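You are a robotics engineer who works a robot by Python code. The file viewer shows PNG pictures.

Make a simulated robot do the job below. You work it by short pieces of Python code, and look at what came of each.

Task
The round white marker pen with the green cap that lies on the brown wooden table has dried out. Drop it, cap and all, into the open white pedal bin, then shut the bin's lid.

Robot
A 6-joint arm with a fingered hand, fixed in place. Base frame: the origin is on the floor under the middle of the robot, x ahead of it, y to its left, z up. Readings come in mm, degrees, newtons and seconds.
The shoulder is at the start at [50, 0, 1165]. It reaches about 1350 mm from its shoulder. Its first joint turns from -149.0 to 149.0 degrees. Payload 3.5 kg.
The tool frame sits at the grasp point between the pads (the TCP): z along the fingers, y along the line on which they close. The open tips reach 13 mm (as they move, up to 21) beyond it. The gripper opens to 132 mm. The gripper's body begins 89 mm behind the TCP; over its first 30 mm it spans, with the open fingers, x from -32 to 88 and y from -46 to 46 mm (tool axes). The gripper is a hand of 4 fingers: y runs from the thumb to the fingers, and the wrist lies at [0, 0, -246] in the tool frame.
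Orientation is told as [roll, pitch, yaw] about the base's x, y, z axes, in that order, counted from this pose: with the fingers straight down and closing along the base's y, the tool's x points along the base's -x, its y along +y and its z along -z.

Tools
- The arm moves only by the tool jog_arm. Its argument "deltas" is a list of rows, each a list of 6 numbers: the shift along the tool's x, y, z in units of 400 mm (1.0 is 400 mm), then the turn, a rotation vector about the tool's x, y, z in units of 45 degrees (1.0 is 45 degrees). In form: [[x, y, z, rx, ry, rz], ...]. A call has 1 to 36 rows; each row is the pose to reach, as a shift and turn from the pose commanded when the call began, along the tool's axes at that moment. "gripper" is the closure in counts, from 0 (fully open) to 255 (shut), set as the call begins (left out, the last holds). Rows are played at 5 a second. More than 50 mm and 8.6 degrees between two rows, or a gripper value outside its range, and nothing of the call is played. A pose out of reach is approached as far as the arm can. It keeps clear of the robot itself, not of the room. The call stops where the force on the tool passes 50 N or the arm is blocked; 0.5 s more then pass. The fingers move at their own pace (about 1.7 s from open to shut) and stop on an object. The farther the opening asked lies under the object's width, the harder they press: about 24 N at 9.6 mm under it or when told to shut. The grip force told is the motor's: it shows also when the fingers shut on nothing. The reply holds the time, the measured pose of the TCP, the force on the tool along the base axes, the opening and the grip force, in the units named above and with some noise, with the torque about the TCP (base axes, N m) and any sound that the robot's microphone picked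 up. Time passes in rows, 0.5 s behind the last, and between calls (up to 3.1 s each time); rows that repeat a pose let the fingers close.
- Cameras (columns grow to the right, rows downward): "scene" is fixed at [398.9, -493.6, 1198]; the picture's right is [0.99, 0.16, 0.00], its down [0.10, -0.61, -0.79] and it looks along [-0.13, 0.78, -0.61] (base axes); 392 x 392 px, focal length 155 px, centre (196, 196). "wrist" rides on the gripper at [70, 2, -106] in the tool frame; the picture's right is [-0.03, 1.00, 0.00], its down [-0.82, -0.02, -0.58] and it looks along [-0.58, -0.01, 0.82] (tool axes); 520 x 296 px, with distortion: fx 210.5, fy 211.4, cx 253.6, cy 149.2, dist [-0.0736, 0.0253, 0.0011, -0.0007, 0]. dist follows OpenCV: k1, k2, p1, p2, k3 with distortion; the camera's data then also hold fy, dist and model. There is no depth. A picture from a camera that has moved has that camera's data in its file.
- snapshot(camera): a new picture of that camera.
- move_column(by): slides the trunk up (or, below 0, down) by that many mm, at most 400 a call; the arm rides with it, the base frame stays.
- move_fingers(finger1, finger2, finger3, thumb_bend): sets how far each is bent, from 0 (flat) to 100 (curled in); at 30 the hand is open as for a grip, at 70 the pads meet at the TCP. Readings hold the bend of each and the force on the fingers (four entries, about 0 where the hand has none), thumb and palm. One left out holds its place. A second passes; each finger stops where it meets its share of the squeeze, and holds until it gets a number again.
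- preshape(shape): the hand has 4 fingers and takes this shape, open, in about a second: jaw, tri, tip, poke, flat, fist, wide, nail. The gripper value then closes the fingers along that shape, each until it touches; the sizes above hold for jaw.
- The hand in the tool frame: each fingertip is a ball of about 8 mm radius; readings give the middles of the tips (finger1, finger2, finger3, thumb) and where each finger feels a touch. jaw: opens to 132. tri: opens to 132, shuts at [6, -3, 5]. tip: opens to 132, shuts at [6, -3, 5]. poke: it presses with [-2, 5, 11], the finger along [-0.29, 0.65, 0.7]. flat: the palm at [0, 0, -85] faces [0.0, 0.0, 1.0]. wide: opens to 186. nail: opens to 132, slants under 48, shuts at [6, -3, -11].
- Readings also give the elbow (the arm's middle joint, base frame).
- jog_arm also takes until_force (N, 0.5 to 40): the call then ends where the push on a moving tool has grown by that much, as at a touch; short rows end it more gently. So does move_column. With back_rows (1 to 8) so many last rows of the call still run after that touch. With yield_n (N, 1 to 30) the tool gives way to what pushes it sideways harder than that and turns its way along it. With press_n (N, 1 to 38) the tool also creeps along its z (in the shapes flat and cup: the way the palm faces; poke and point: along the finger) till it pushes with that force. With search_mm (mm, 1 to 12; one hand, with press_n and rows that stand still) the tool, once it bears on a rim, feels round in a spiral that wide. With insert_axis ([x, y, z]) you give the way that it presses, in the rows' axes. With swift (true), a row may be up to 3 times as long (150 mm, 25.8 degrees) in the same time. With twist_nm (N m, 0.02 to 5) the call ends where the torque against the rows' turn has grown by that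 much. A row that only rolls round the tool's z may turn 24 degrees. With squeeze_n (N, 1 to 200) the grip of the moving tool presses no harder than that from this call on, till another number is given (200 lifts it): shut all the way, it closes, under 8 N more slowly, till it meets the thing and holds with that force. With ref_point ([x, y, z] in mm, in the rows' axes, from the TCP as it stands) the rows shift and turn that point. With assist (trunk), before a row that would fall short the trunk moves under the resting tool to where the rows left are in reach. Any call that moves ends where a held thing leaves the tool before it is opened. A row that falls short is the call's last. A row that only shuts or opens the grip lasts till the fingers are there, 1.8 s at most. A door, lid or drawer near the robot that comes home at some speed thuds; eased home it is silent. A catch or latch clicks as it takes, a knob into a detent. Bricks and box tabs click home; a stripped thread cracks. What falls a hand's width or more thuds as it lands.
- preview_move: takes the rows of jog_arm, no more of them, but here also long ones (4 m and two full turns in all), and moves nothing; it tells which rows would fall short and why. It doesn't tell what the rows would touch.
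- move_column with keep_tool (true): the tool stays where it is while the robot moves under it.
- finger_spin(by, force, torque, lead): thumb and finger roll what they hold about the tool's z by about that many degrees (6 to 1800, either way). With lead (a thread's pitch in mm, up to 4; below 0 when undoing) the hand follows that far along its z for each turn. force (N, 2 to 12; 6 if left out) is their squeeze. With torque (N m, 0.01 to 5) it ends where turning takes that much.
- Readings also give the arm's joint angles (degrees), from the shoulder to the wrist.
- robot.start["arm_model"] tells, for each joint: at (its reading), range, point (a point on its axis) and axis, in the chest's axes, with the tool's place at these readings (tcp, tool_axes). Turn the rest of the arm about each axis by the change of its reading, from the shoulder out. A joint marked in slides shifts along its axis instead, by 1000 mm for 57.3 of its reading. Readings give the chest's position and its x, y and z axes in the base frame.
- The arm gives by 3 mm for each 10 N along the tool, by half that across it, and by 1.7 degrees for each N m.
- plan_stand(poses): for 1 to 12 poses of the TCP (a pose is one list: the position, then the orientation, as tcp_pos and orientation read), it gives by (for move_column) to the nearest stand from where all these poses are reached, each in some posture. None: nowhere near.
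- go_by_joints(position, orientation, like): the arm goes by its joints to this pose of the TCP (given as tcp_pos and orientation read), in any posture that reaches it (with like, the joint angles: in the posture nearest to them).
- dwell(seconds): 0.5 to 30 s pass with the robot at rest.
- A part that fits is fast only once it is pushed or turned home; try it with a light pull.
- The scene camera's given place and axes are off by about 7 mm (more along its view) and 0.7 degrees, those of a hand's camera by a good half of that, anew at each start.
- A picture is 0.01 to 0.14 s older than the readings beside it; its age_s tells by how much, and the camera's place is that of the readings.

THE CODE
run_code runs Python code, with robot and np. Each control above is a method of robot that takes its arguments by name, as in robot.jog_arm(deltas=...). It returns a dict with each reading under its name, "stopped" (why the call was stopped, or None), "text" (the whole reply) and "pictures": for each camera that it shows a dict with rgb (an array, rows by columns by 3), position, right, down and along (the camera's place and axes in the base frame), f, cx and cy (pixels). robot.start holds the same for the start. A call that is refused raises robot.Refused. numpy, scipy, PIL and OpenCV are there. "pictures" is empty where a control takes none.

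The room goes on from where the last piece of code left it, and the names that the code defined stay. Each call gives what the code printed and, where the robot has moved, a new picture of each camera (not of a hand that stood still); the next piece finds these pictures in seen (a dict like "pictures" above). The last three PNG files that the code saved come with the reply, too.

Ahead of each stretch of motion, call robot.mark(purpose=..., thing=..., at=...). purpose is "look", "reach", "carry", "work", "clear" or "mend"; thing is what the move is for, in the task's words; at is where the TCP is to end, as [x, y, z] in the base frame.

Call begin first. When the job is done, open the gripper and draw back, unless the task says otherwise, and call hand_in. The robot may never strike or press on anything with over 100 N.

Request:
begin()

```text
The code runs in /workdir/runs/start0.
time_s: 0.0
tcp_pos: [735.8, 332.5, 918.7]
orientation: [0.0, -0.1, 0.0]
ft_force: [0.5, 0.4, 0.0]
wrist_torque: [0.0, -0.02, -0.01]
finger_gap: 131.8
grip_force: 0.0
shape: jaw
bend: [30.0, 30.0, 30.0, 30.0]
finger forces: [0.0, 0.0, 0.0, 0.0, 0.0, 0.0]
fingertips: [[17.3, 73.7, 5.5], [-18.1, 74.3, 4.9], [-17.3, -73.7, 5.1], [18.4, -73.1, 5.0]]
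joint angles: [-25.9, 0.0, 8.0, 8.2, 0.0, -90.0, -64.1]
elbow: [642.5, 289.4, 1164.7]
trunk travel left (down, up): [-830.0, 140.0]
chest position: [-0.8, 0.3, 1165.1]
chest axes: [[1.0, 0.0, 0.0], [0.0, 1.0, 0.0], [0.0, 0.0, 1.0]]
at 0 s; pictures: scene, wrist
```

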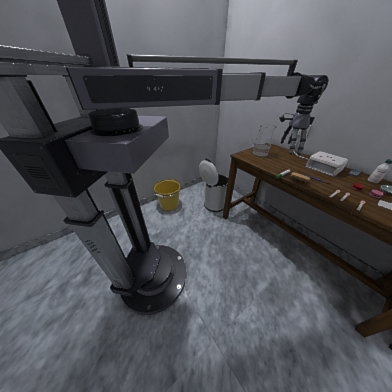

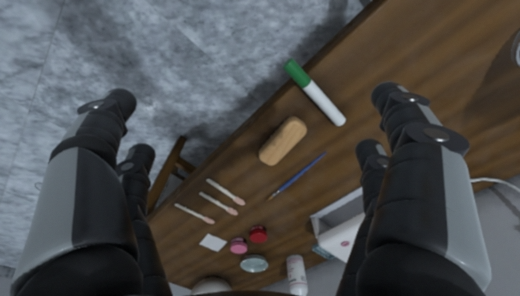

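```python
import numpy as np, cv2
from PIL import Image
s=robot.start
print({k:v for k,v in s.items() if k not in('pictures','text')})
for n,p in s['pictures'].items():
    print(n,{k:v for k,v in p.items() if k!='rgb'})
def save(p,name,box=None,k=3):
    im=Image.fromarray(np.asarray(p['rgb']).astype(np.uint8))
    if box: im=im.crop(box)
    im=im.resize((int(im.width*k),int(im.height*k)),Image.BICUBIC); im.save(name)
save(s['pictures']['scene'],'a.png',k=3)
save(s['pictures']['scene'],'b.png',(180,110,320,250),k=8)
save(s['pictures']['wrist'],'c.png',k=3)
```

```text
{'stopped': None, 'time_s': 0.0, 'tcp_pos': [735.8, 332.5, 918.7], 'orientation': [0.0, -0.1, 0.0], 'ft_force': [0.5, 0.4, 0.0], 'wrist_torque': [0.0, -0.02, -0.01], 'finger_gap': 131.8, 'grip_force': 0.0, 'shape': 'jaw', 'bend': [30.0, 30.0, 30.0, 30.0], 'finger forces': [0.0, 0.0, 0.0, 0.0, 0.0, 0.0], 'fingertips': [[17.3, 73.7, 5.5], [-18.1, 74.3, 4.9], [-17.3, -73.7, 5.1], [18.4, -73.1, 5.0]], 'joint angles': [-25.9, 0.0, 8.0, 8.2, 0.0, -90.0, -64.1], 'elbow': [642.5, 289.4, 1164.7], 'trunk travel left (down, up)': [-830.0, 140.0], 'chest position': [-0.8, 0.3, 1165.1], 'chest axes': [[1.0, 0.0, 0.0], [0.0, 1.0, 0.0], [0.0, 0.0, 1.0]], 'arm_model': {'at': [-25.87, 0.0, 8.02, 8.16, 0.0, -90.0, -64.14], 'range': [[-147.0, 147.0], [0.0, 0.0], [0.0, 18.0], [0.0, 18.0], [-164.0, 164.0], [-115.0, 115.0], [-172.0, 172.0]], 'point': [[50.0, 0.0, -110.0], [50.0, 0.0, 0.0], [499.9, 218.1, 0.0], [646.0, 288.9, 0.0], [646.0, 288.9, 0.0], [736.0, 332.6, 0.0], [735.9, 332.6, -65.0]], 'axis': [[0.0, 0.0, -1.0], [0.0, 0.0, 0.0], [0.8998, 0.4363, 0.0], [0.8998, 0.4363, 0.0], [0.8998, 0.4363, 0.0], [0.4363, -0.8998, 0.0], [0.0, -0.0001, -1.0]], 'slides': [False, False, True, True, False, False, False], 'tcp': [735.9,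 332.5, -246.3], 'tool_axes': [[-1.0, -0.0001, 0.0], [0.0, 1.0, -0.0001], [0.0, -0.0001, -1.0]]}}
scene {'position': array([ 398.9, -493.6, 1198. ]), 'right': array([0.987, 0.161, 0.   ]), 'down': array([ 0.0988, -0.6059, -0.7893]), 'along': array([-0.1271,  0.779 , -0.614 ]), 'f': 154.6, 'cx': 196.0, 'cy': 196.0, 'age_s': 0.034}
wrist {'position': array([ 666. ,  334.4, 1026. ]), 'right': array([ 2.680e-02,  9.997e-01, -4.000e-04]), 'down': array([ 0.8165, -0.0216,  0.5771]), 'along': array([ 0.5768, -0.0157, -0.8167]), 'f': 210.5, 'cx': 253.6, 'cy': 149.2, 'fy': 211.4, 'dist': array([-0.0736,  0.0253,  0.0011, -0.0007,  0.    ]), 'model': 'radial', 'age_s': 0.05}
at 0 s; pictures: a.png, b.png, c.png
```

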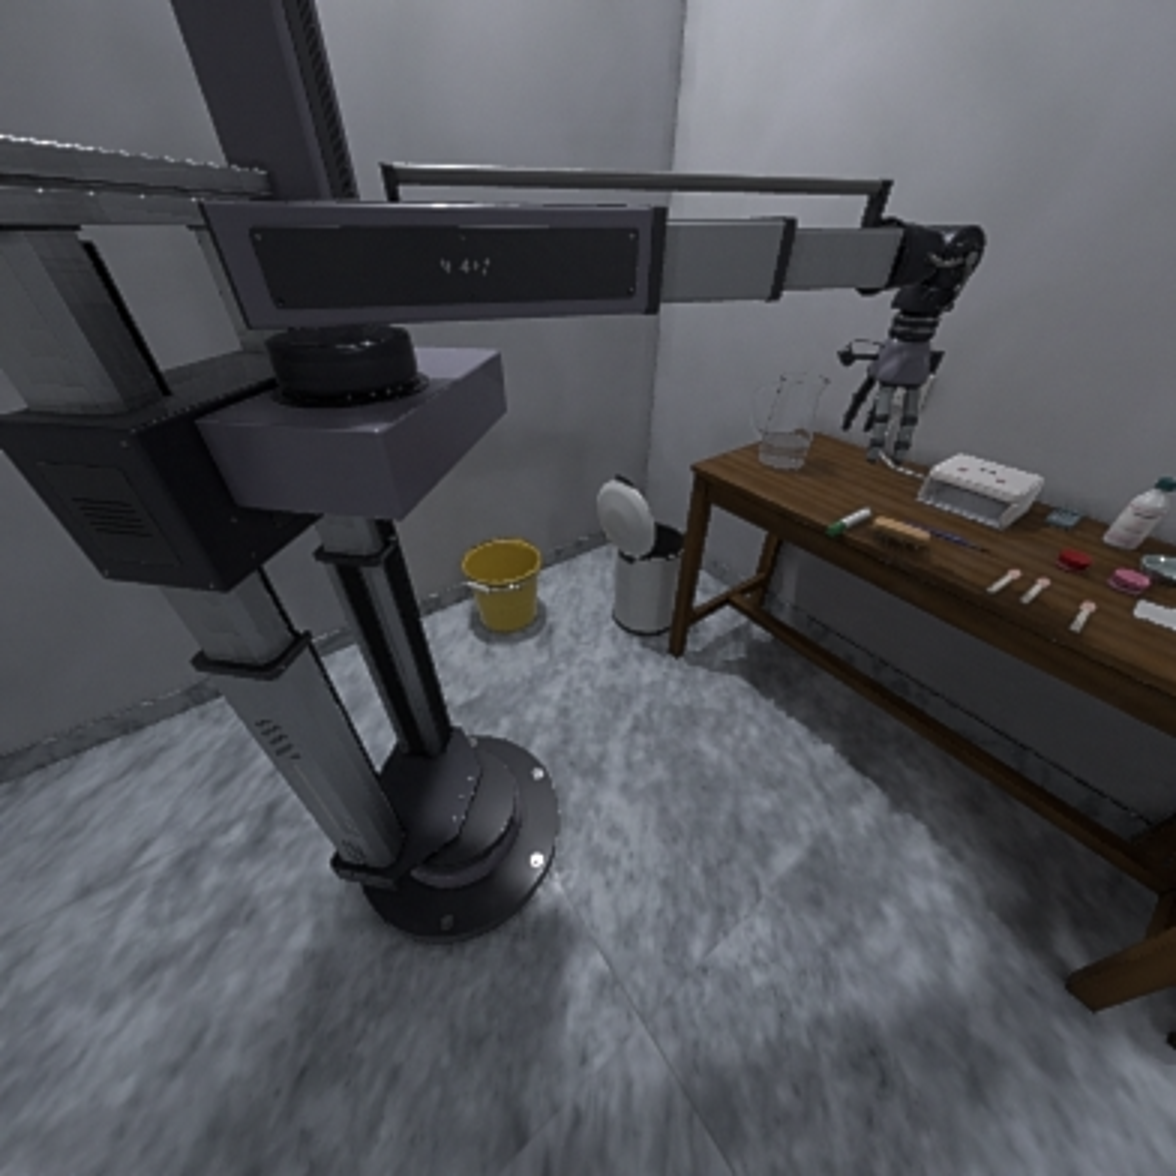

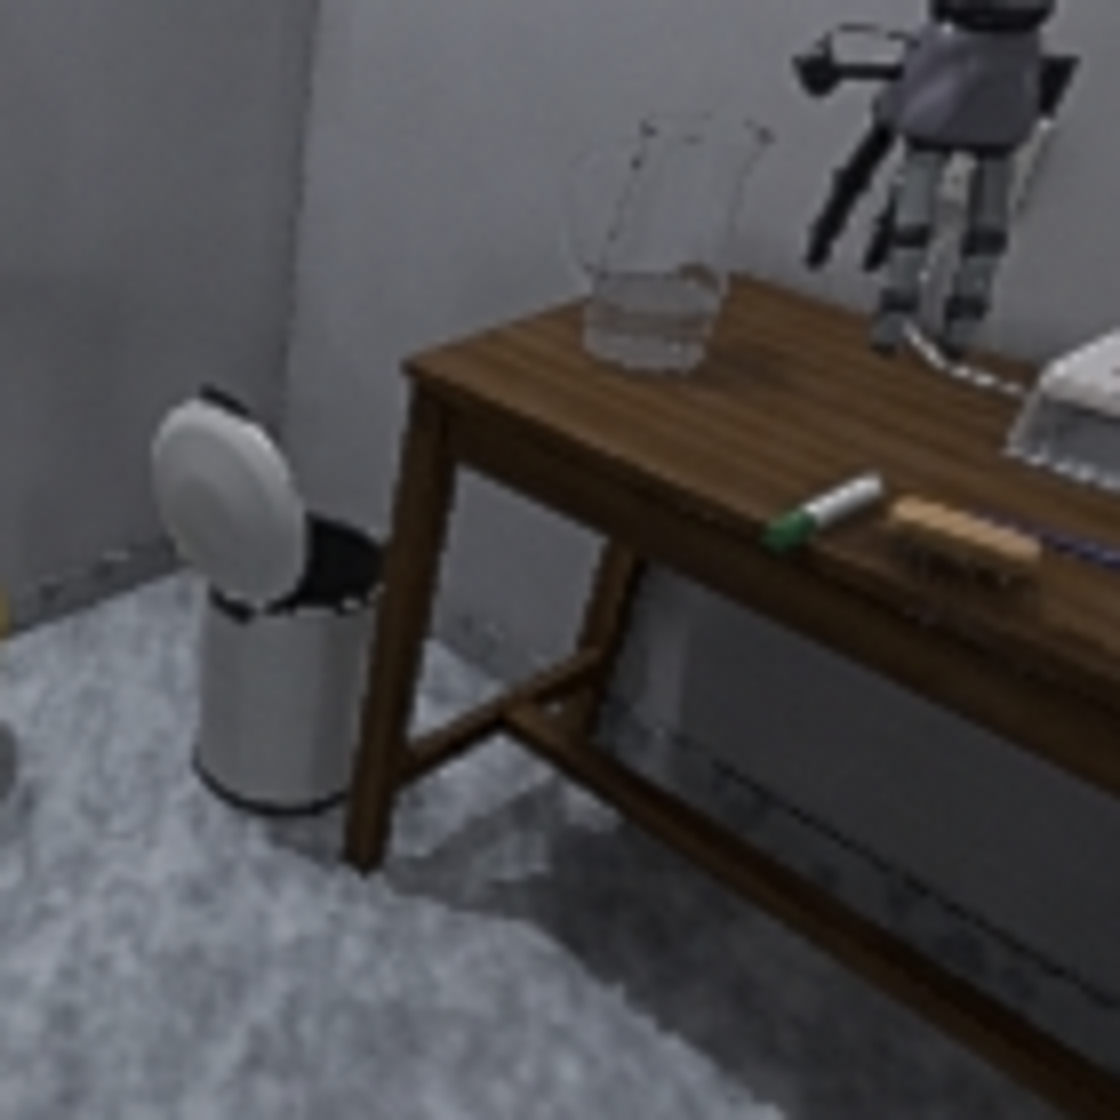

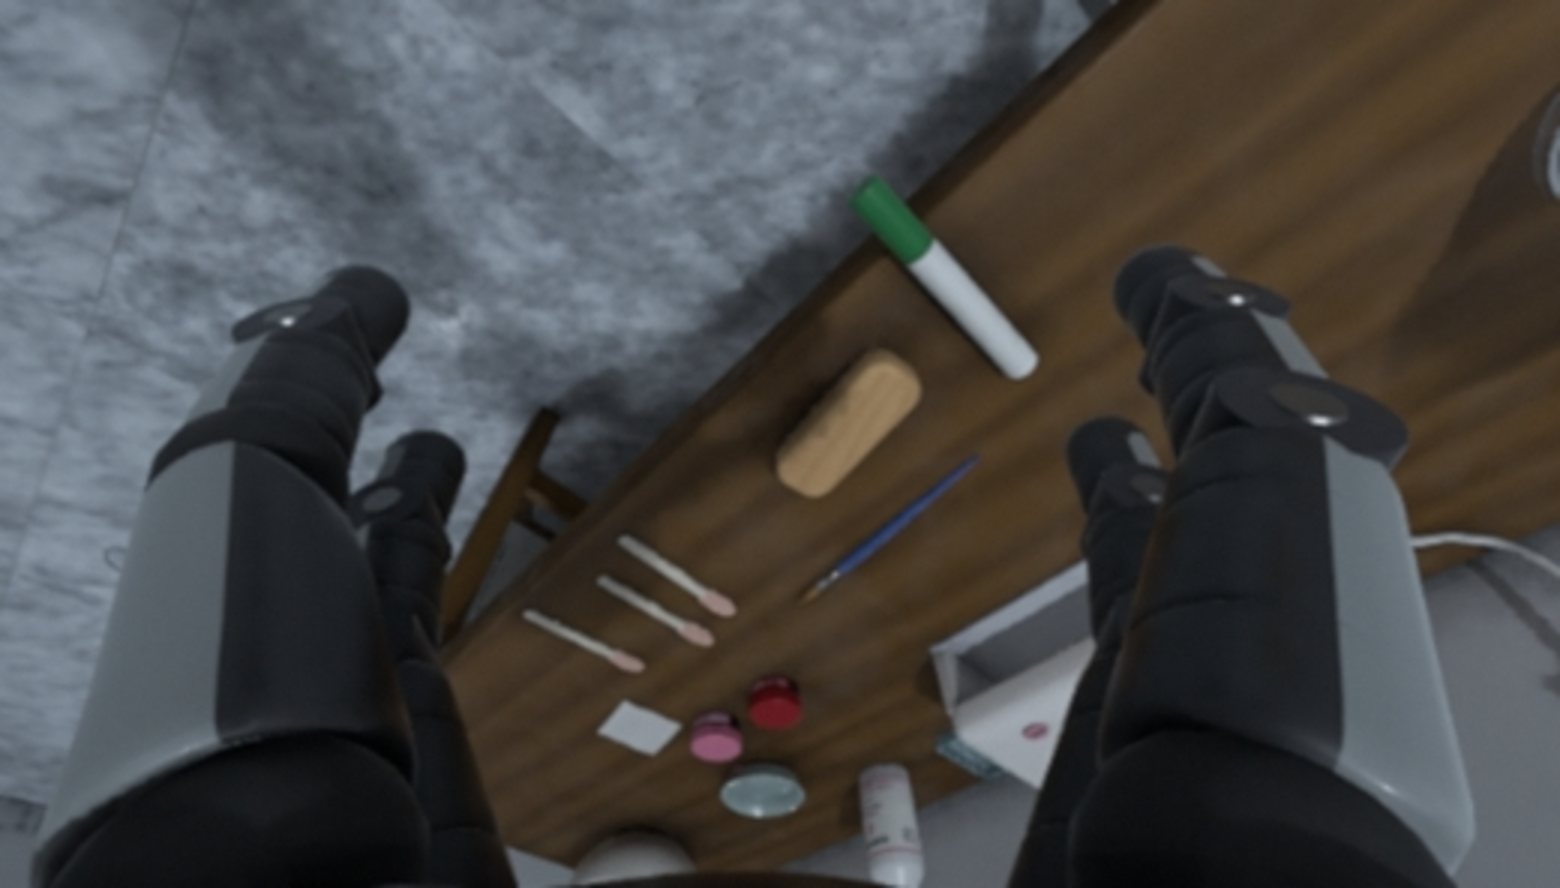

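```python
def ray(p,u,v):
    if 'dist' in p:
        K=np.array([[p['f'],0,p['cx']],[0,p['fy'],p['cy']],[0,0,1.]])
        x,y=cv2.undistortPointsIter(np.array([[[u,v]]],float),K,np.array(p['dist'],float),None,None,(3,50,1e-9))[0,0]
    else:
        x,y=(u-p['cx'])/p['f'],(v-p['cy'])/p['f']
    d=np.array(p['along'])+x*np.array(p['right'])+y*np.array(p['down'])
    return np.array(p['position'],float),d/np.linalg.norm(d)
def proj(p,X):
    X=np.array(X,float)-p['position']; z=X@p['along']; x=X@p['right']/z; y=X@p['down']/z
    if 'dist' in p:
        k1,k2,p1,p2,k3=p['dist']; r=x*x+y*y; g=1+k1*r+k2*r*r+k3*r**3
        x,y=x*g+2*p1*x*y+p2*(r+2*x*x), y*g+p1*(r+2*y*y)+2*p2*x*y
        return np.array([p['cx']+p['f']*x,p['cy']+p['fy']*y])
    return np.array([p['cx']+p['f']*x,p['cy']+p['f']*y])
def onz(p,u,v,z):
    o,d=ray(p,u,v); return o+d*(z-o[2])/d[2]
def tri(*obs):
    A=np.zeros((3,3));b=np.zeros(3);rs=[ray(*o) for o in obs]
    for o,d in rs:
        M=np.eye(3)-np.outer(d,d);A+=M;b+=M@o
    X=np.linalg.solve(A,b)
    return X.round(1),[round(float(np.linalg.norm(np.cross(X-o,d))),1) for o,d in rs]
def avg(cam,n=8):
    ps=[robot.snapshot(camera=cam)['pictures'][cam] for _ in range(n)]
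    p=dict(ps[-1]); p['rgb']=np.mean([q['rgb'].astype(float) for q in ps],0)
    for k in('position','right','down','along'): p[k]=np.mean([q[k] for q in ps],0)
    return p
def zoom(p,name,box,k=8,gam=1.0,step=10):
    from PIL import ImageDraw
    a=(255*(np.clip(np.asarray(p['rgb'],float),0,255)/255)**gam).astype(np.uint8)
    im=Image.fromarray(a).crop(box); im=im.resize((im.width*k,im.height*k),Image.BICUBIC)
    d=ImageDraw.Draw(im)
    for u in range((box[0]//step+1)*step,box[2],step):
        x=(u-box[0]+.5)*k; d.line([x,0,x,8],fill='yellow'); d.text((x+2,8),str(u),fill='yellow')
    for v in range((box[1]//step+1)*step,box[3],step):
        y=(v-box[1]+.5)*k; d.line([0,y,8,y],fill='yellow'); d.text((10,y-4),str(v),fill='yellow')
    im.save(name); return im
S0=avg('scene'); W0=avg('wrist')
zoom(S0,'a.png',(190,150,240,225),k=16,gam=.7,step=5)
zoom(S0,'b.png',(265,145,392,225),k=10,gam=.8)
zoom(W0,'c.png',(180,40,380,270),k=5,gam=.8)
```

```text
at 0 s; pictures: a.png, b.png, c.png
```

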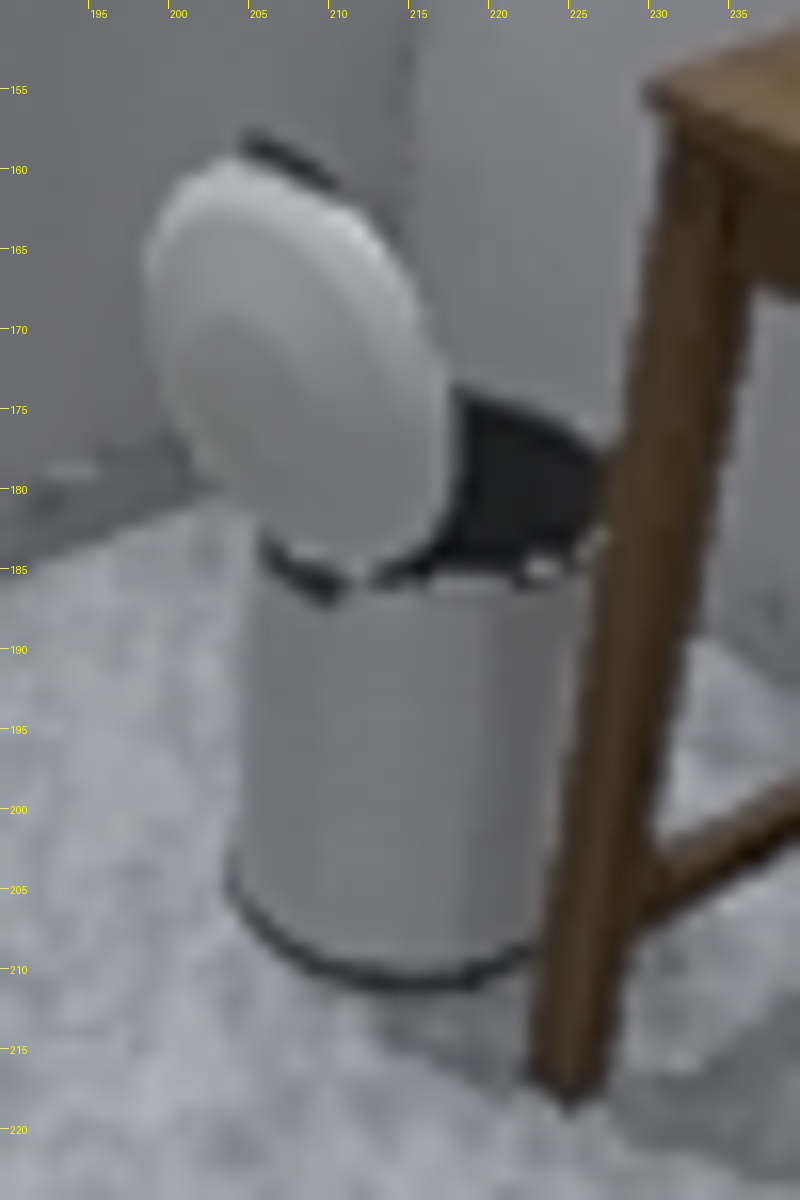

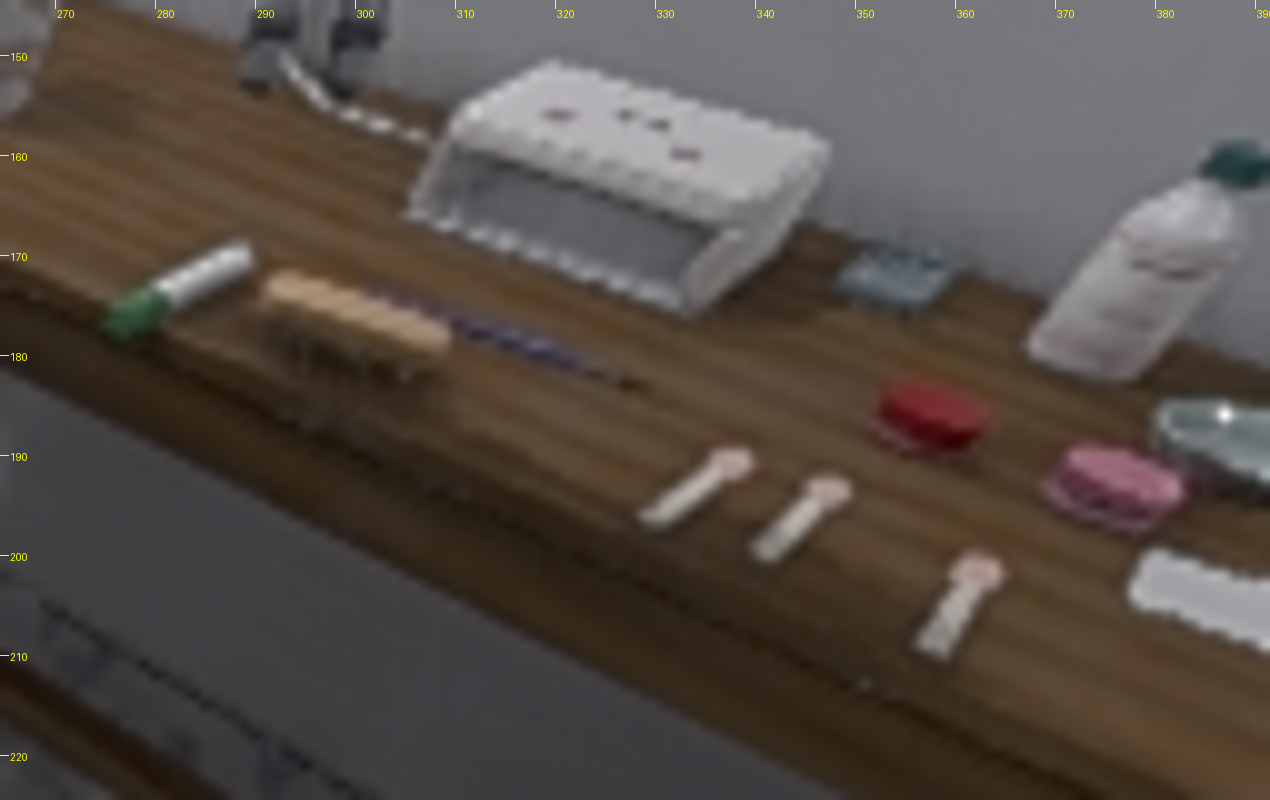

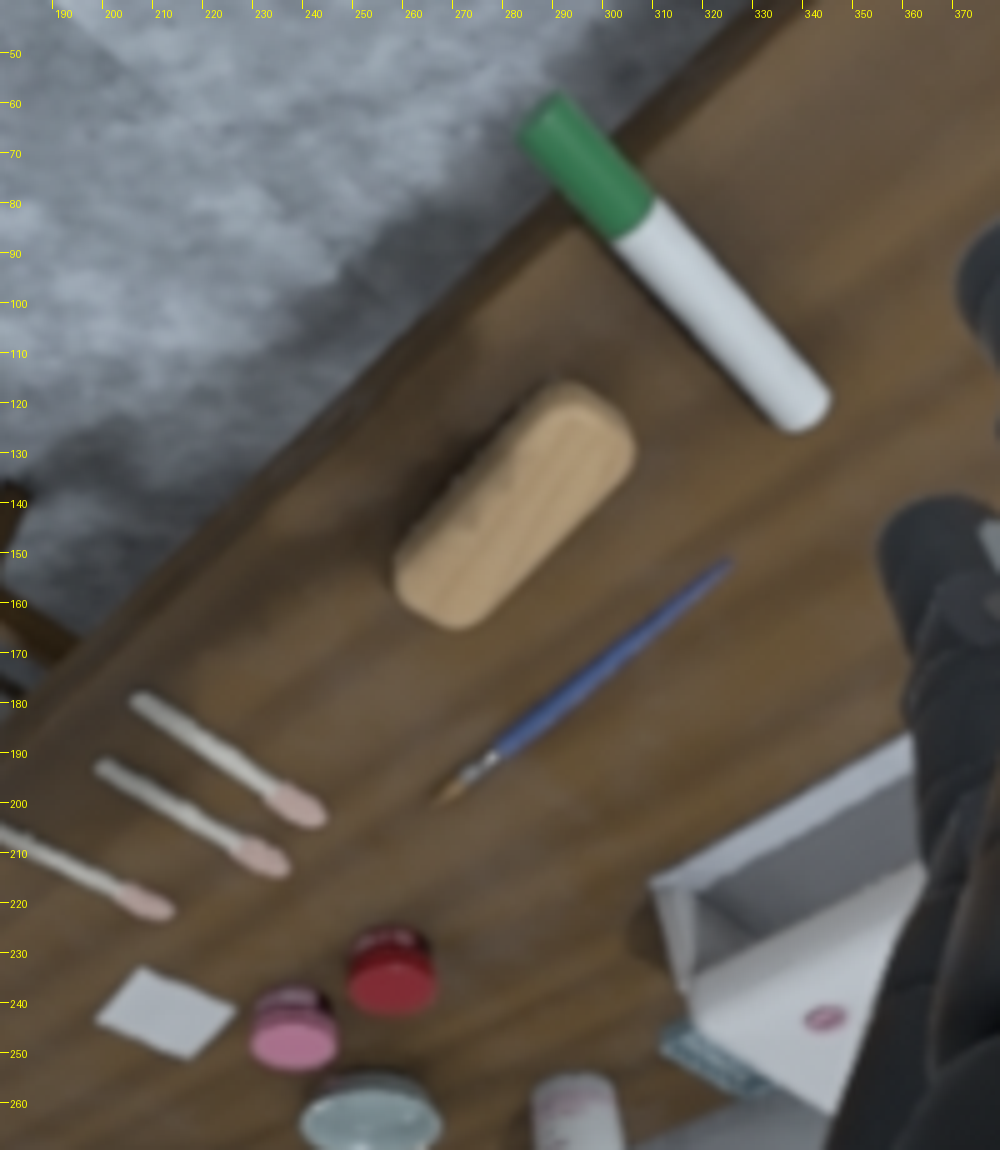

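```python
pairs={'capend':((276,177.3),(287.5,62)),'capjoin':((280.8,174),(306.5,83)),'tail':((289,169.8),(342,122.5)),
'stick1a':((329.5,196.3),(206.5,179)),'stick1b':((337.7,190.7),(239.5,200.7)),'stick2a':((340.7,199.8),(199.5,192.7)),'stick2b':((347.3,193.4),(232.5,211)),'stick3b':((362.2,201.5),(209,220)),
'lampcorner':((305,165.8),(310,216)),'red':((358,185),(258,238)),'pink':((377,191.5),(238,248.7)),'brushtip':((329,183),(267,200))}
for k,(a,b) in pairs.items(): print(k,tri((S0,*a),(W0,*b)))
print('leg foot',onz(S0,225,219,0))
for uv in[(203.5,204.5),(206,208.5),(210,210.8),(215,211.5),(219,211),(222.5,209.5)]: print('bin base',onz(S0,*uv,0).round())
for z in (730,750,770): print('tablecorner',onz(S0,230,155,z).round(),onz(S0,271,144,z).round())
```

```text
capend (array([740.9, 379.5, 714. ]), [4.6, 4.6])
capjoin (array([770.6, 407.5, 723.3]), [6.3, 6.3])
tail (array([838.4, 475.7, 720.6]), [6.1, 6.1])
stick1a (array([966.7, 228.5, 710.5]), [4.4, 4.4])
stick1b (array([1037.8,  292.1,  707.9]), [4.6, 4.6])
stick2a (array([1007.2,  206.5,  710.2]), [4.4, 4.4])
stick2b (array([1073.8,  273.1,  708. ]), [4.7, 4.7])
stick3b (array([1106.8,  211.7,  707.9]), [4.3, 4.3])
lampcorner (array([905.3, 408.4, 811.3]), [28.5, 28.5])
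red (array([1148.1,  332.5,  730.8]), [2.5, 2.5])
pink (array([1200.8,  278.7,  730.9]), [4.3, 4.3])
brushtip (array([1022.2,  354. ,  717.4]), [1.9, 1.9])
leg foot [518.04219191 684.14768988   0.        ]
bin base [264. 880.   0.]
bin base [301. 815.   0.]
bin base [350. 784.   0.]
bin base [406. 782.   0.]
bin base [450. 797.   0.]
bin base [488. 829.   0.]
tablecorner [473. 634. 730.] [827. 931. 730.]
tablecorner [469. 586. 750.] [808. 870. 750.]
tablecorner [466. 538. 770.] [790. 809. 770.]
at 0 s; pictures: none, as the robot has not moved
```

```python
from scipy.optimize import least_squares
P=np.array([onz(S0,*uv,0)[:2] for uv in[(203.5,204.5),(206,208.5),(210,210.8),(215,211.5),(219,211),(222.5,209.5)]])
f=least_squares(lambda q:np.linalg.norm(P-q[:2],axis=1)-q[2],[370,900,120]);print(f.x,f.fun)
for z in(280,300,320,340,360):
    P=np.array([onz(S0,*uv,z)[:2] for uv in[(218,173.7),(222,174.8),(226,177),(227.5,181),(225.5,184.7),(222,186),(217,186),(213,186)]])
    g=least_squares(lambda q:np.linalg.norm(P-q[:2],axis=1)-q[2],[370,900,120]);print(z,g.x.round(),g.fun.round(),onz(S0,208,185.3,z).round())
for z in(715,720,725):
    a=onz(W0,287.5,62,z);b=onz(W0,342,122.5,z);print(z,a.round(1),b.round(1),np.linalg.norm(a-b),np.degrees(np.arctan2(*(b-a)[1::-1])),np.linalg.norm(onz(W0,320,107,z)-onz(W0,328,99.5,z)))
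for uv in[(258,155),(270,165),(306,130),(295,116),(284,125)]: print('brush',onz(W0,*uv,740).round())
for uv in[(330,40),(302,66),(280,87),(240,125),(200,160),(340,40),(310,70)]: print('edge',onz(W0,*uv,710).round())
print('jug',onz(S0,261,153,710),onz(S0,253,152,710),onz(S0,268,153,710))
zoom(W0,'c.png',(290,70,350,135),k=16,gam=.8,step=5)
```

```text
[387.64581589 906.13967561 126.10811737] [-0.0577751  -0.54123765  1.43166771 -0.63326077 -0.83492841  0.63553423]
280 [ 379. 1003.  135.] [ 2. -1. -0. -5.  5.  4. -6.  1.] [305. 874. 280.]
300 [380. 971. 132.] [ 2. -1. -0. -5.  5.  4. -6.  1.] [307. 844. 300.]
320 [380. 938. 129.] [ 2. -1. -0. -5.  5.  4. -6.  1.] [309. 815. 320.]
340 [381. 905. 126.] [ 2. -1. -0. -4.  5.  4. -6.  1.] [311. 785. 340.]
360 [381. 873. 123.] [ 2. -1. -0. -4.  4.  4. -6.  1.] [313. 755. 360.]
715 [736.2 380.5 715. ] [834.7 478.6 715. ] 139.03594752068176 44.89072054667154 16.559121560179065
720 [735.1 379.8 720. ] [832.  476.3 720. ] 136.80064289816283 44.8907205466715 16.292897740883596
725 [734. 379. 725.] [829.3 474.  725. ] 134.56533827564374 44.89072054667154 16.026673921588078
brush [880. 336. 740.]
brush [903. 357. 740.]
brush [833. 412. 740.]
brush [809. 393. 740.]
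brush [824. 377. 740.]
edge [709. 438. 710.]
edge [743. 403. 710.]
edge [774. 372. 710.]
edge [838. 307. 710.]
edge [912. 225. 710.]
edge [709. 452. 710.]
edge [749. 415. 710.]
jug [721.03737458 762.33593126 710.        ] [660.44783637 773.27443517 710.        ] [776.32342267 771.35422279 710.        ]
at 0 s; pictures: c.png
```

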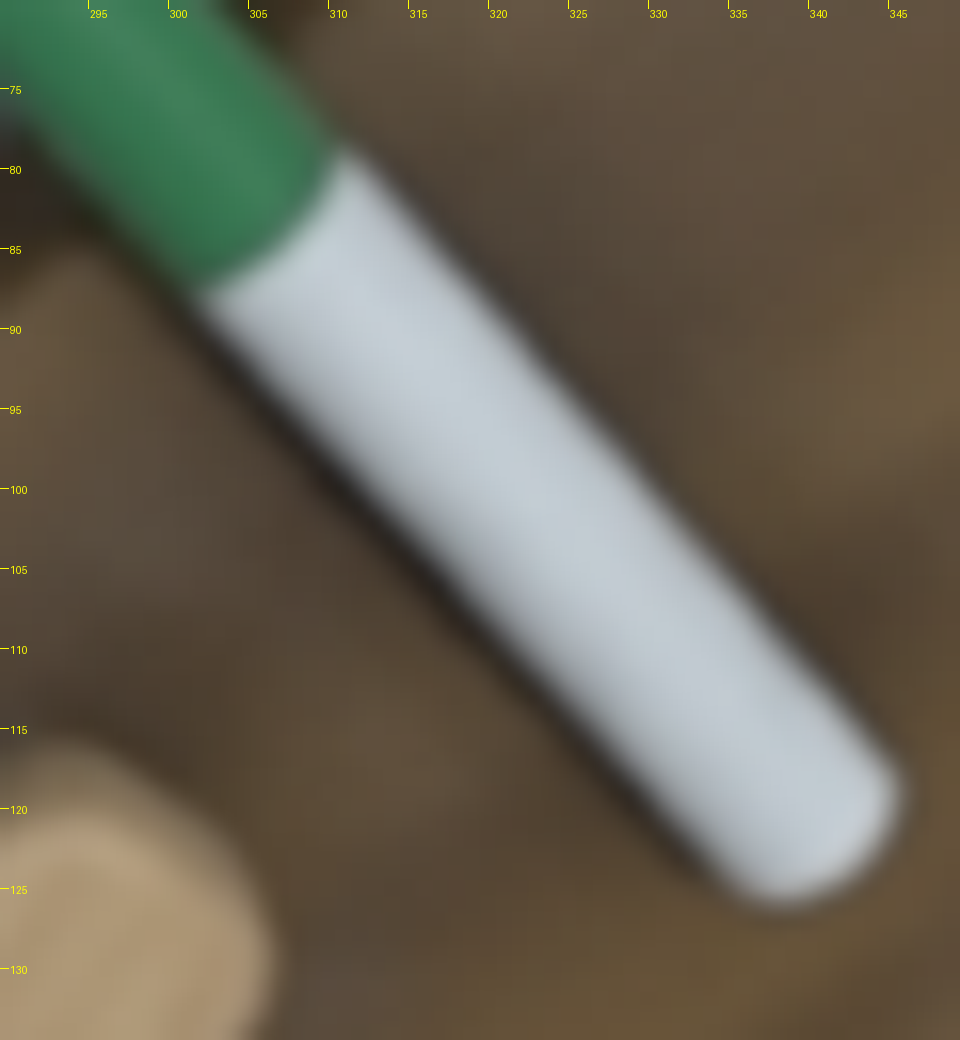

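```python
from scipy.spatial.transform import Rotation as Rot
R0=np.diag([-1.,1,-1])
def Rm(o): return Rot.from_euler('xyz',o,degrees=True).as_matrix()@R0
cur={'p':np.array(s['tcp_pos']),'R':Rm(s['orientation'])}
def row(p,R,p0=None,Rr=None):
    p0=cur['p'] if p0 is None else p0; Rr=cur['R'] if Rr is None else Rr
    return list(Rr.T@(np.array(p)-p0)/400)+list(np.degrees(Rot.from_matrix(Rr.T@R).as_rotvec())/45)
for z in(918,880,840,780,730):
    print(z,robot.preview_move(deltas=[row([784,428,z],Rm([0,0,45]))])['text'])
print(robot.plan_stand(poses=[[784,428,725,0,0,45]])['text'])
print(robot.plan_stand(poses=[[784,428,725,0,0,45],[784,428,780,0,0,45]])['text'])
print(robot.plan_stand(poses=[[385,905,470,0,0,58]])['text'])
```

```text
918 every row is in reach
fingertips at the last pose, as now bent (base frame): [[719.0, 468.0, 913.0], [745.0, 493.0, 913.0], [849.0, 388.0, 913.0], [824.0, 363.0, 913.0]]
880 would fall short: row 1 (row 1: the arm can't take that pose from this posture; short by 110.0 mm and 44.0 degrees; no clear posture reaches the last pose from here; with assist the robot looks for a place from which the rows are in reach)
fingertips at the last pose, as now bent (base frame): [[719.0, 468.0, 875.0], [744.0, 493.0, 875.0], [849.0, 388.0, 875.0], [824.0, 363.0, 875.0]]
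840 would fall short: row 1 (row 1: the arm can't take that pose from this posture; short by 132.0 mm and 45.0 degrees; no clear posture reaches the last pose from here; with assist the robot looks for a place from which the rows are in reach)
fingertips at the last pose, as now bent (base frame): [[719.0, 468.0, 835.0], [744.0, 493.0, 835.0], [849.0, 388.0, 835.0], [824.0, 363.0, 835.0]]
780 would fall short: row 1 (row 1: the arm can't take that pose from this posture; short by 174.0 mm and 45.0 degrees; no clear posture reaches the last pose from here; with assist the robot looks for a place from which the rows are in reach)
fingertips at the last pose, as now bent (base frame): [[719.0, 468.0, 775.0], [744.0, 493.0, 775.0], [849.0, 388.0, 775.0], [824.0, 363.0, 775.0]]
730 would fall short: row 1 (row 1: the arm can't take that pose from this posture; short by 216.0 mm and 45.0 degrees; no clear posture reaches the last pose from here; with assist the robot looks for a place from which the rows are in reach)
fingertips at the last pose, as now bent (base frame): [[719.0, 468.0, 725.0], [744.0, 493.0, 725.0], [849.0, 388.0, 725.0], [823.0, 363.0, 725.0]]
by: None
by: None
by: None
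at 0 s; pictures: scene, wrist
```

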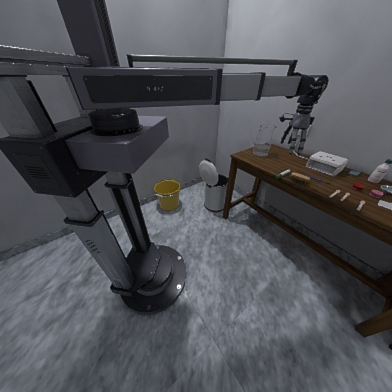

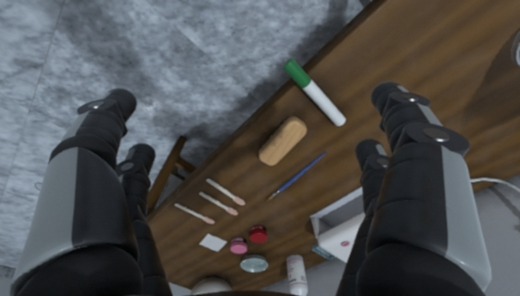

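```python
for z in(950,940,930,915,910,900,890):
    print(z,robot.preview_move(deltas=[row([784,428,z],Rm([0,0,45]))])['text'][:150])
print(robot.preview_move(deltas=[row([385,905,918.7],Rm([0,0,58]))])['text'][:300])
print('corner',onz(S0,214,176,0),onz(S0,180,189,0),onz(S0,195,183,0),onz(S0,235,191,0))
for uv in[(261,125),(276,127),(268,125),(252,138)]:
    o,d=ray(S0,*uv); t=(820-o[1])/d[1]; print((o+t*d).round())
```

```text
950 would fall short: row 1 (row 1: the arm can't take that pose from this posture; short by 107.0 mm and 44.0 degrees; no clear posture reaches the last 
940 would fall short: row 1 (row 1: the arm can't take that pose from this posture; short by 100.0 mm and 42.0 degrees; no clear posture reaches the last 
930 would fall short: row 1 (row 1: the arm can't take that pose from this posture; short by 90.0 mm and 38.0 degrees; no clear posture reaches the last p
915 would fall short: row 1 (row 1: the arm can't take that pose from this posture; short by 45.0 mm and 19.0 degrees; no clear posture reaches the last p
910 would fall short: row 1 (row 1: the arm can't take that pose from this posture; short by 72.0 mm and 31.0 degrees; no clear posture reaches the last p
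900 would fall short: row 1 (row 1: the arm can't take that pose from this posture; short by 100.0 mm and 42.0 degrees; no clear posture reaches the last 
890 would fall short: row 1 (row 1: the arm can't take that pose from this posture; short by 102.0 mm and 42.0 degrees; no clear posture reaches the last 
would fall short: row 1 (row 1: the arm can't take that pose from this posture; short by 34.0 mm and 3.0 degrees; another posture of the arm reaches the last pose; with assist the robot looks for a place from which the rows are in reach)
fingertips at the last pose, as now bent (base frame): [[313.0
corner [ 340.47232545 1556.83798207    0.        ] [ -85.30564233 1142.59002162    0.        ] [  88.71402989 1319.72713389    0.        ] [ 640.52471677 1214.8456357     0.        ]
[682. 820. 904.]
[793. 820. 894.]
[732. 820. 906.]
[637. 820. 806.]
at 0 s; pictures: scene, wrist
```

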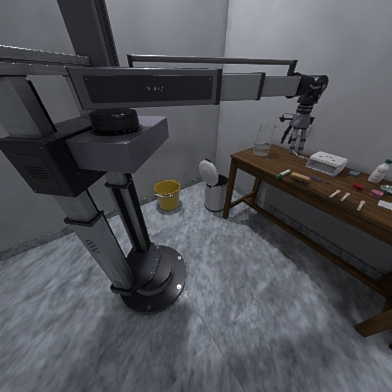

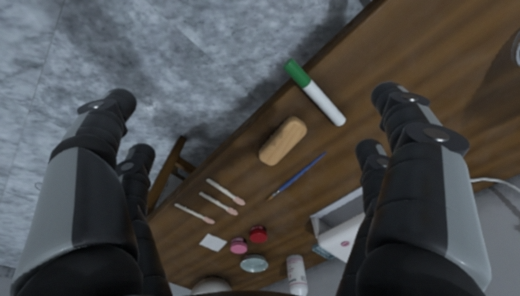

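```python
cur={'p':np.array([735.9,332.5,918.7]),'R':Rm([0,0,0])}
print(robot.preview_move(deltas=[row([385,905,918.7],Rm([0,0,58]))])['text'][:300])
def path(p,o,n,ease=True):
    p=np.array(p,float);R=Rm(o);rv=Rot.from_matrix(cur['R'].T@R).as_rotvec();rows=[]
    for i in range(1,n+1):
        t=i/n
        if ease: t=.5*t+.5*(3*t*t-2*t**3)
        rows.append(row(cur['p']+(p-cur['p'])*t,cur['R']@Rot.from_rotvec(rv*t).as_matrix()))
    return rows
print(robot.preview_move(deltas=path([385,905,918.7],[0,0,58],20))['text'][:300])
print(robot.preview_move(deltas=path([784,428,918.7],[0,0,45],8))['text'][:300])
```

```text
would fall short: row 1 (row 1: the arm can't take that pose from this posture; short by 12.0 mm and 1.0 degrees; another posture of the arm reaches the last pose; with assist the robot looks for a place from which the rows are in reach)
fingertips at the last pose, as now bent (base frame): [[313.0
would fall short: row 16, 17, 18 (row 16: the arm can't take that pose from this posture; short by 24.0 mm and 2.0 degrees; another posture of the arm reaches the last pose; with assist the robot looks for a place from which the rows are in reach)
fingertips at the last pose, as now bent (base frame
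every row is in reach
fingertips at the last pose, as now bent (base frame): [[719.0, 468.0, 914.0], [744.0, 493.0, 914.0], [849.0, 388.0, 914.0], [824.0, 363.0, 914.0]]
at 0 s; pictures: scene, wrist
```

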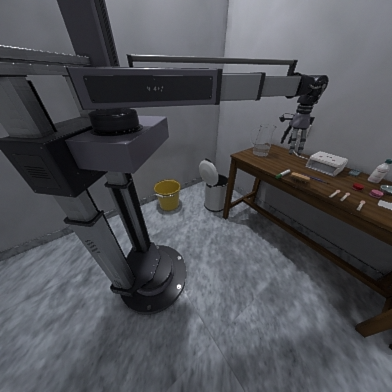

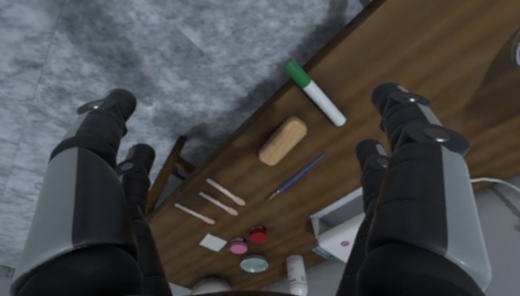

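```python
def show(r):
    print({k:r[k] for k in('stopped','time_s','tcp_pos','orientation','ft_force','finger_gap','grip_force','fingertips','finger forces','joint angles','chest position') if k in r})
    t=r['text']
    for l in t.split('\n'):
        if 'sound' in l.lower() or 'short' in l.lower() or 'heard' in l.lower(): print('!!',l)
def go(p,o,n,**kw):
    r=robot.jog_arm(deltas=path(p,o,n),**kw)
    cur['p']=np.array(p,float);cur['R']=Rm(o);show(r);return r
def col(by,**kw):
    r=robot.move_column(by=by,**kw);cur['p']=cur['p']+[0,0,by];show(r);return r
robot.mark(purpose='reach',thing='white marker pen with the green cap',at=[784,428,726])
r=go([784,428,918.7],[0,0,45],8,gripper=175)
print(r['text'])
W1=avg('wrist',4)
zoom(W1,'c.png',(160,20,360,200),k=6,gam=.8)
```

```text
{'stopped': None, 'time_s': 2.2, 'tcp_pos': [784.5, 429.4, 919.9], 'orientation': [0.0, 0.2, 44.8], 'ft_force': [-0.7, 0.2, -0.6], 'finger_gap': 41.4, 'grip_force': 0.0, 'fingertips': [[17.8, 27.3, 5.7], [-18.0, 26.6, 4.7], [-17.4, -27.1, 4.6], [17.9, -29.6, 5.4]], 'finger forces': [0.0, 0.1, 0.0, 0.1, 0.1, 0.0], 'joint angles': [-30.3, 0.0, 10.6, 10.7, 0.1, -90.2, -104.5], 'chest position': [-0.7, 0.3, 1165.1]}
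time_s: 2.2
tcp_pos: [784.5, 429.4, 919.9]
orientation: [0.0, 0.2, 44.8]
ft_force: [-0.7, 0.2, -0.6]
wrist_torque: [0.0, -0.01, -0.01]
finger_gap: 41.4
grip_force: 0.0
shape: jaw
bend: [58.0, 58.0, 58.0, 57.0]
finger forces: [0.0, 0.1, 0.0, 0.1, 0.1, 0.0]
fingertips: [[17.8, 27.3, 5.7], [-18.0, 26.6, 4.7], [-17.4, -27.1, 4.6], [17.9, -29.6, 5.4]]
joint angles: [-30.3, 0.0, 10.6, 10.7, 0.1, -90.2, -104.5]
elbow: [696.9, 380.3, 1164.2]
joints allow a turn about the tool's z of: [0.0, 0.0]
trunk travel left (down, up): [-830.0, 140.0]
chest position: [-0.7, 0.3, 1165.1]
chest axes: [[1.0, 0.0, 0.0], [0.0, 1.0, 0.0], [0.0, 0.0, 1.0]]
at 2 s; pictures: scene, wrist, c.png
```

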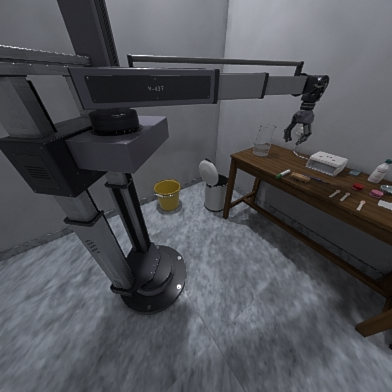

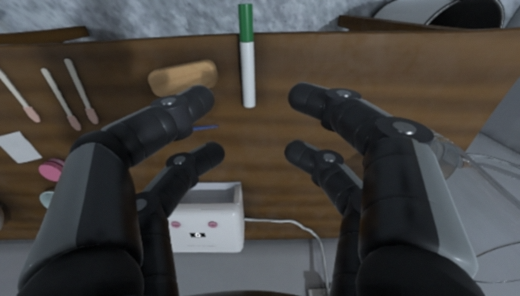

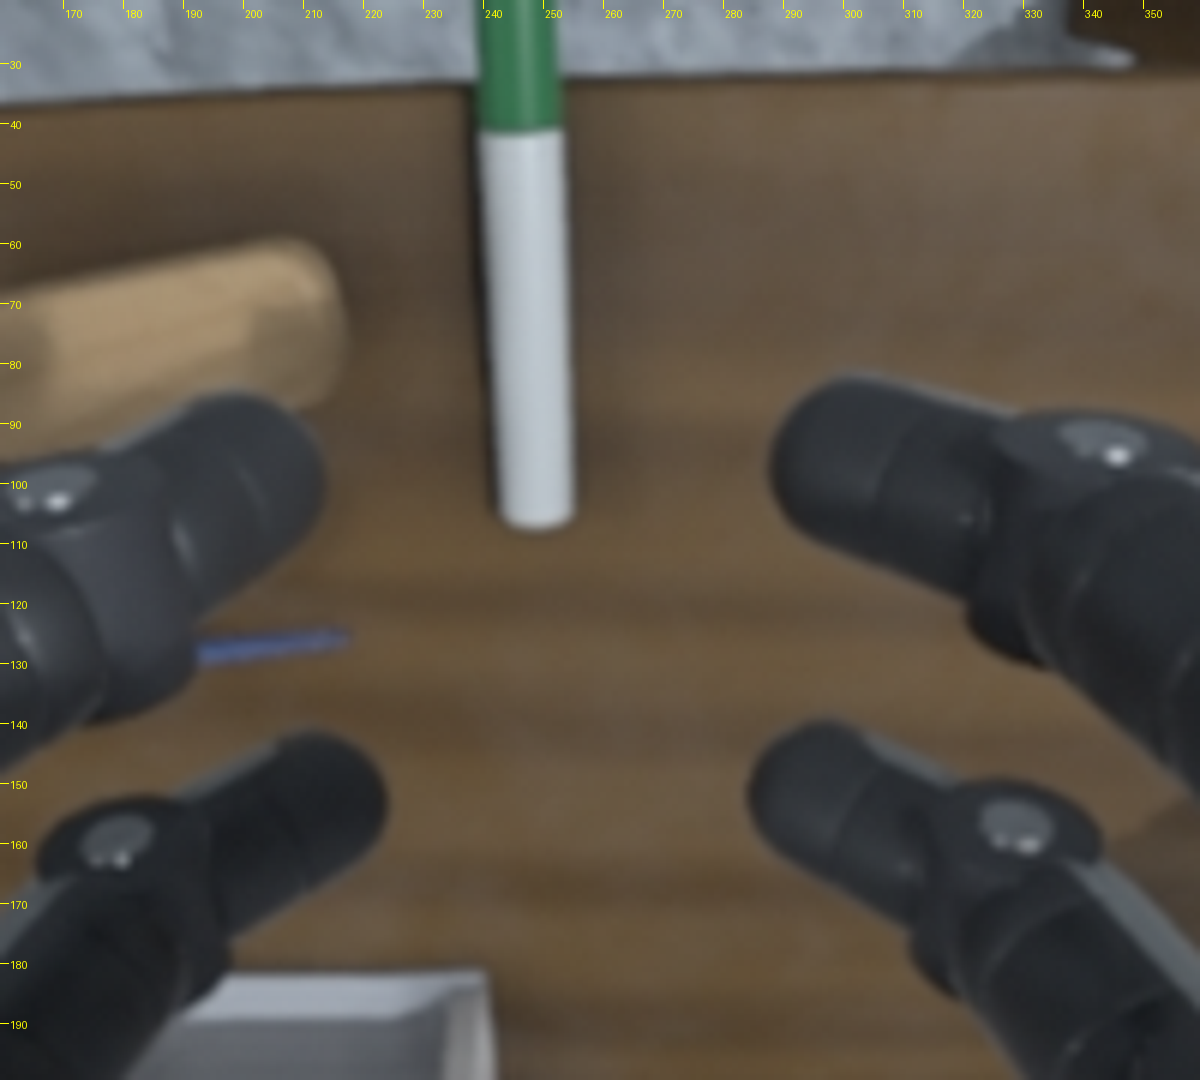

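```python
a45=np.array([1,1,0])/2**.5; n45=np.array([-1,1,0])/2**.5; M0=np.array([784,428,0])
def loc(X): X=np.array(X)-M0; return np.array([X@a45,X@n45,X[2]]).round(1)
for k,a,b in[('tail',(342,122.5),(249,106)),('join',(307,84),(246.3,41.5)),('capend',(287,61.5),(245,4.5)),('bluetip',(326,151.5),(217.5,125.7)),('lamp',(310,216),(240,182))]:
    X,e=tri((W0,*a),(W1,*b));print(k,X,e,loc(X))
for z in(720,730,740,750):
    print(z,[loc(onz(W1,*uv,z)) for uv in[(217,74),(214,63),(207,59),(214,85),(148,80)]],[loc(onz(W0,*uv,z)) for uv in[(306.5,130),(303,122),(294,116),(258.5,155),(270,165)]])
print('edge',loc(onz(W1,230,33.5,710)),loc(onz(W1,270,32.5,710)))
print(tri((W0,283,142),(S0,300,175.5)),tri((W0,283,142),(W1,183,79)))
zoom(W1,'c.png',(130,0,280,140),k=8,gam=.8)
S1=avg('scene',4)
zoom(S1,'b.png',(265,95,335,190),k=12,gam=.7)
zoom(W1,'a.png',(330,0,520,80),k=7,gam=.7)
```

```text
tail [824.9 465.8 737.2] [3.3, 3.3] [ 55.6  -2.2 737.2]
join [763.9 404.6 734.7] [3.0, 3.0] [-30.8  -2.3 734.7]
capend [735.6 376.3 723.2] [2.9, 2.9] [-70.8  -2.3 723.2]
bluetip [887.5 454.2 727.5] [3.1, 3.1] [ 91.7 -54.7 727.5]
lamp [736.1 371.8 994.7] [25.6, 25.6] [-73.6  -5.9 994.7]
720 [array([ 12.2, -49.8, 720. ]), array([ -3.1, -52.1, 720. ]), array([ -8.9, -61.1, 720. ]), array([ 27.9, -56.2, 720. ]), array([  16.1, -152.5,  720. ])] [array([ 36.5, -49.9, 720. ]), array([ 20.4, -44.5, 720. ]), array([  1.4, -47.7, 720. ]), array([  14.3, -142.9,  720. ]), array([  46.3, -144.8,  720. ])]
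730 [array([  9.5, -48. , 730. ]), array([ -5.3, -50.3, 730. ]), array([-10.9, -59. , 730. ]), array([ 24.7, -54.2, 730. ]), array([  13.3, -147.4,  730. ])] [array([ 30.4, -47.7, 730. ]), array([ 14.8, -42.4, 730. ]), array([ -3.6, -45.5, 730. ]), array([   9. , -137.7,  730. ]), array([  39.9, -139.5,  730. ])]
740 [array([  6.8, -46.2, 740. ]), array([ -7.5, -48.4, 740. ]), array([-12.8, -56.8, 740. ]), array([ 21.5, -52.2, 740. ]), array([  10.5, -142.3,  740. ])] [array([ 24.3, -45.5, 740. ]), array([  9.3, -40.4, 740. ]), array([ -8.5, -43.4, 740. ]), array([   3.6, -132.4,  740. ]), array([  33.5, -134.2,  740. ])]
750 [array([  4.1, -44.5, 750. ]), array([ -9.7, -46.6, 750. ]), array([-14.8, -54.7, 750. ]), array([ 18.4, -50.2, 750. ]), array([   7.7, -137.1,  750. ])] [array([ 18.2, -43.3, 750. ]), array([  3.7, -38.4, 750. ]), array([-13.4, -41.3, 750. ]), array([  -1.8, -127.2,  750. ]), array([  27.1, -128.9,  750. ])]
edge [-38.4 -27.5 710. ] [-38.   26.2 710. ]
(array([864.3, 376.9, 737.1]), [6.3, 6.3]) (array([850.6, 373.1, 751. ]), [3.5, 3.5])
at 2 s; pictures: c.png, b.png, a.png
```

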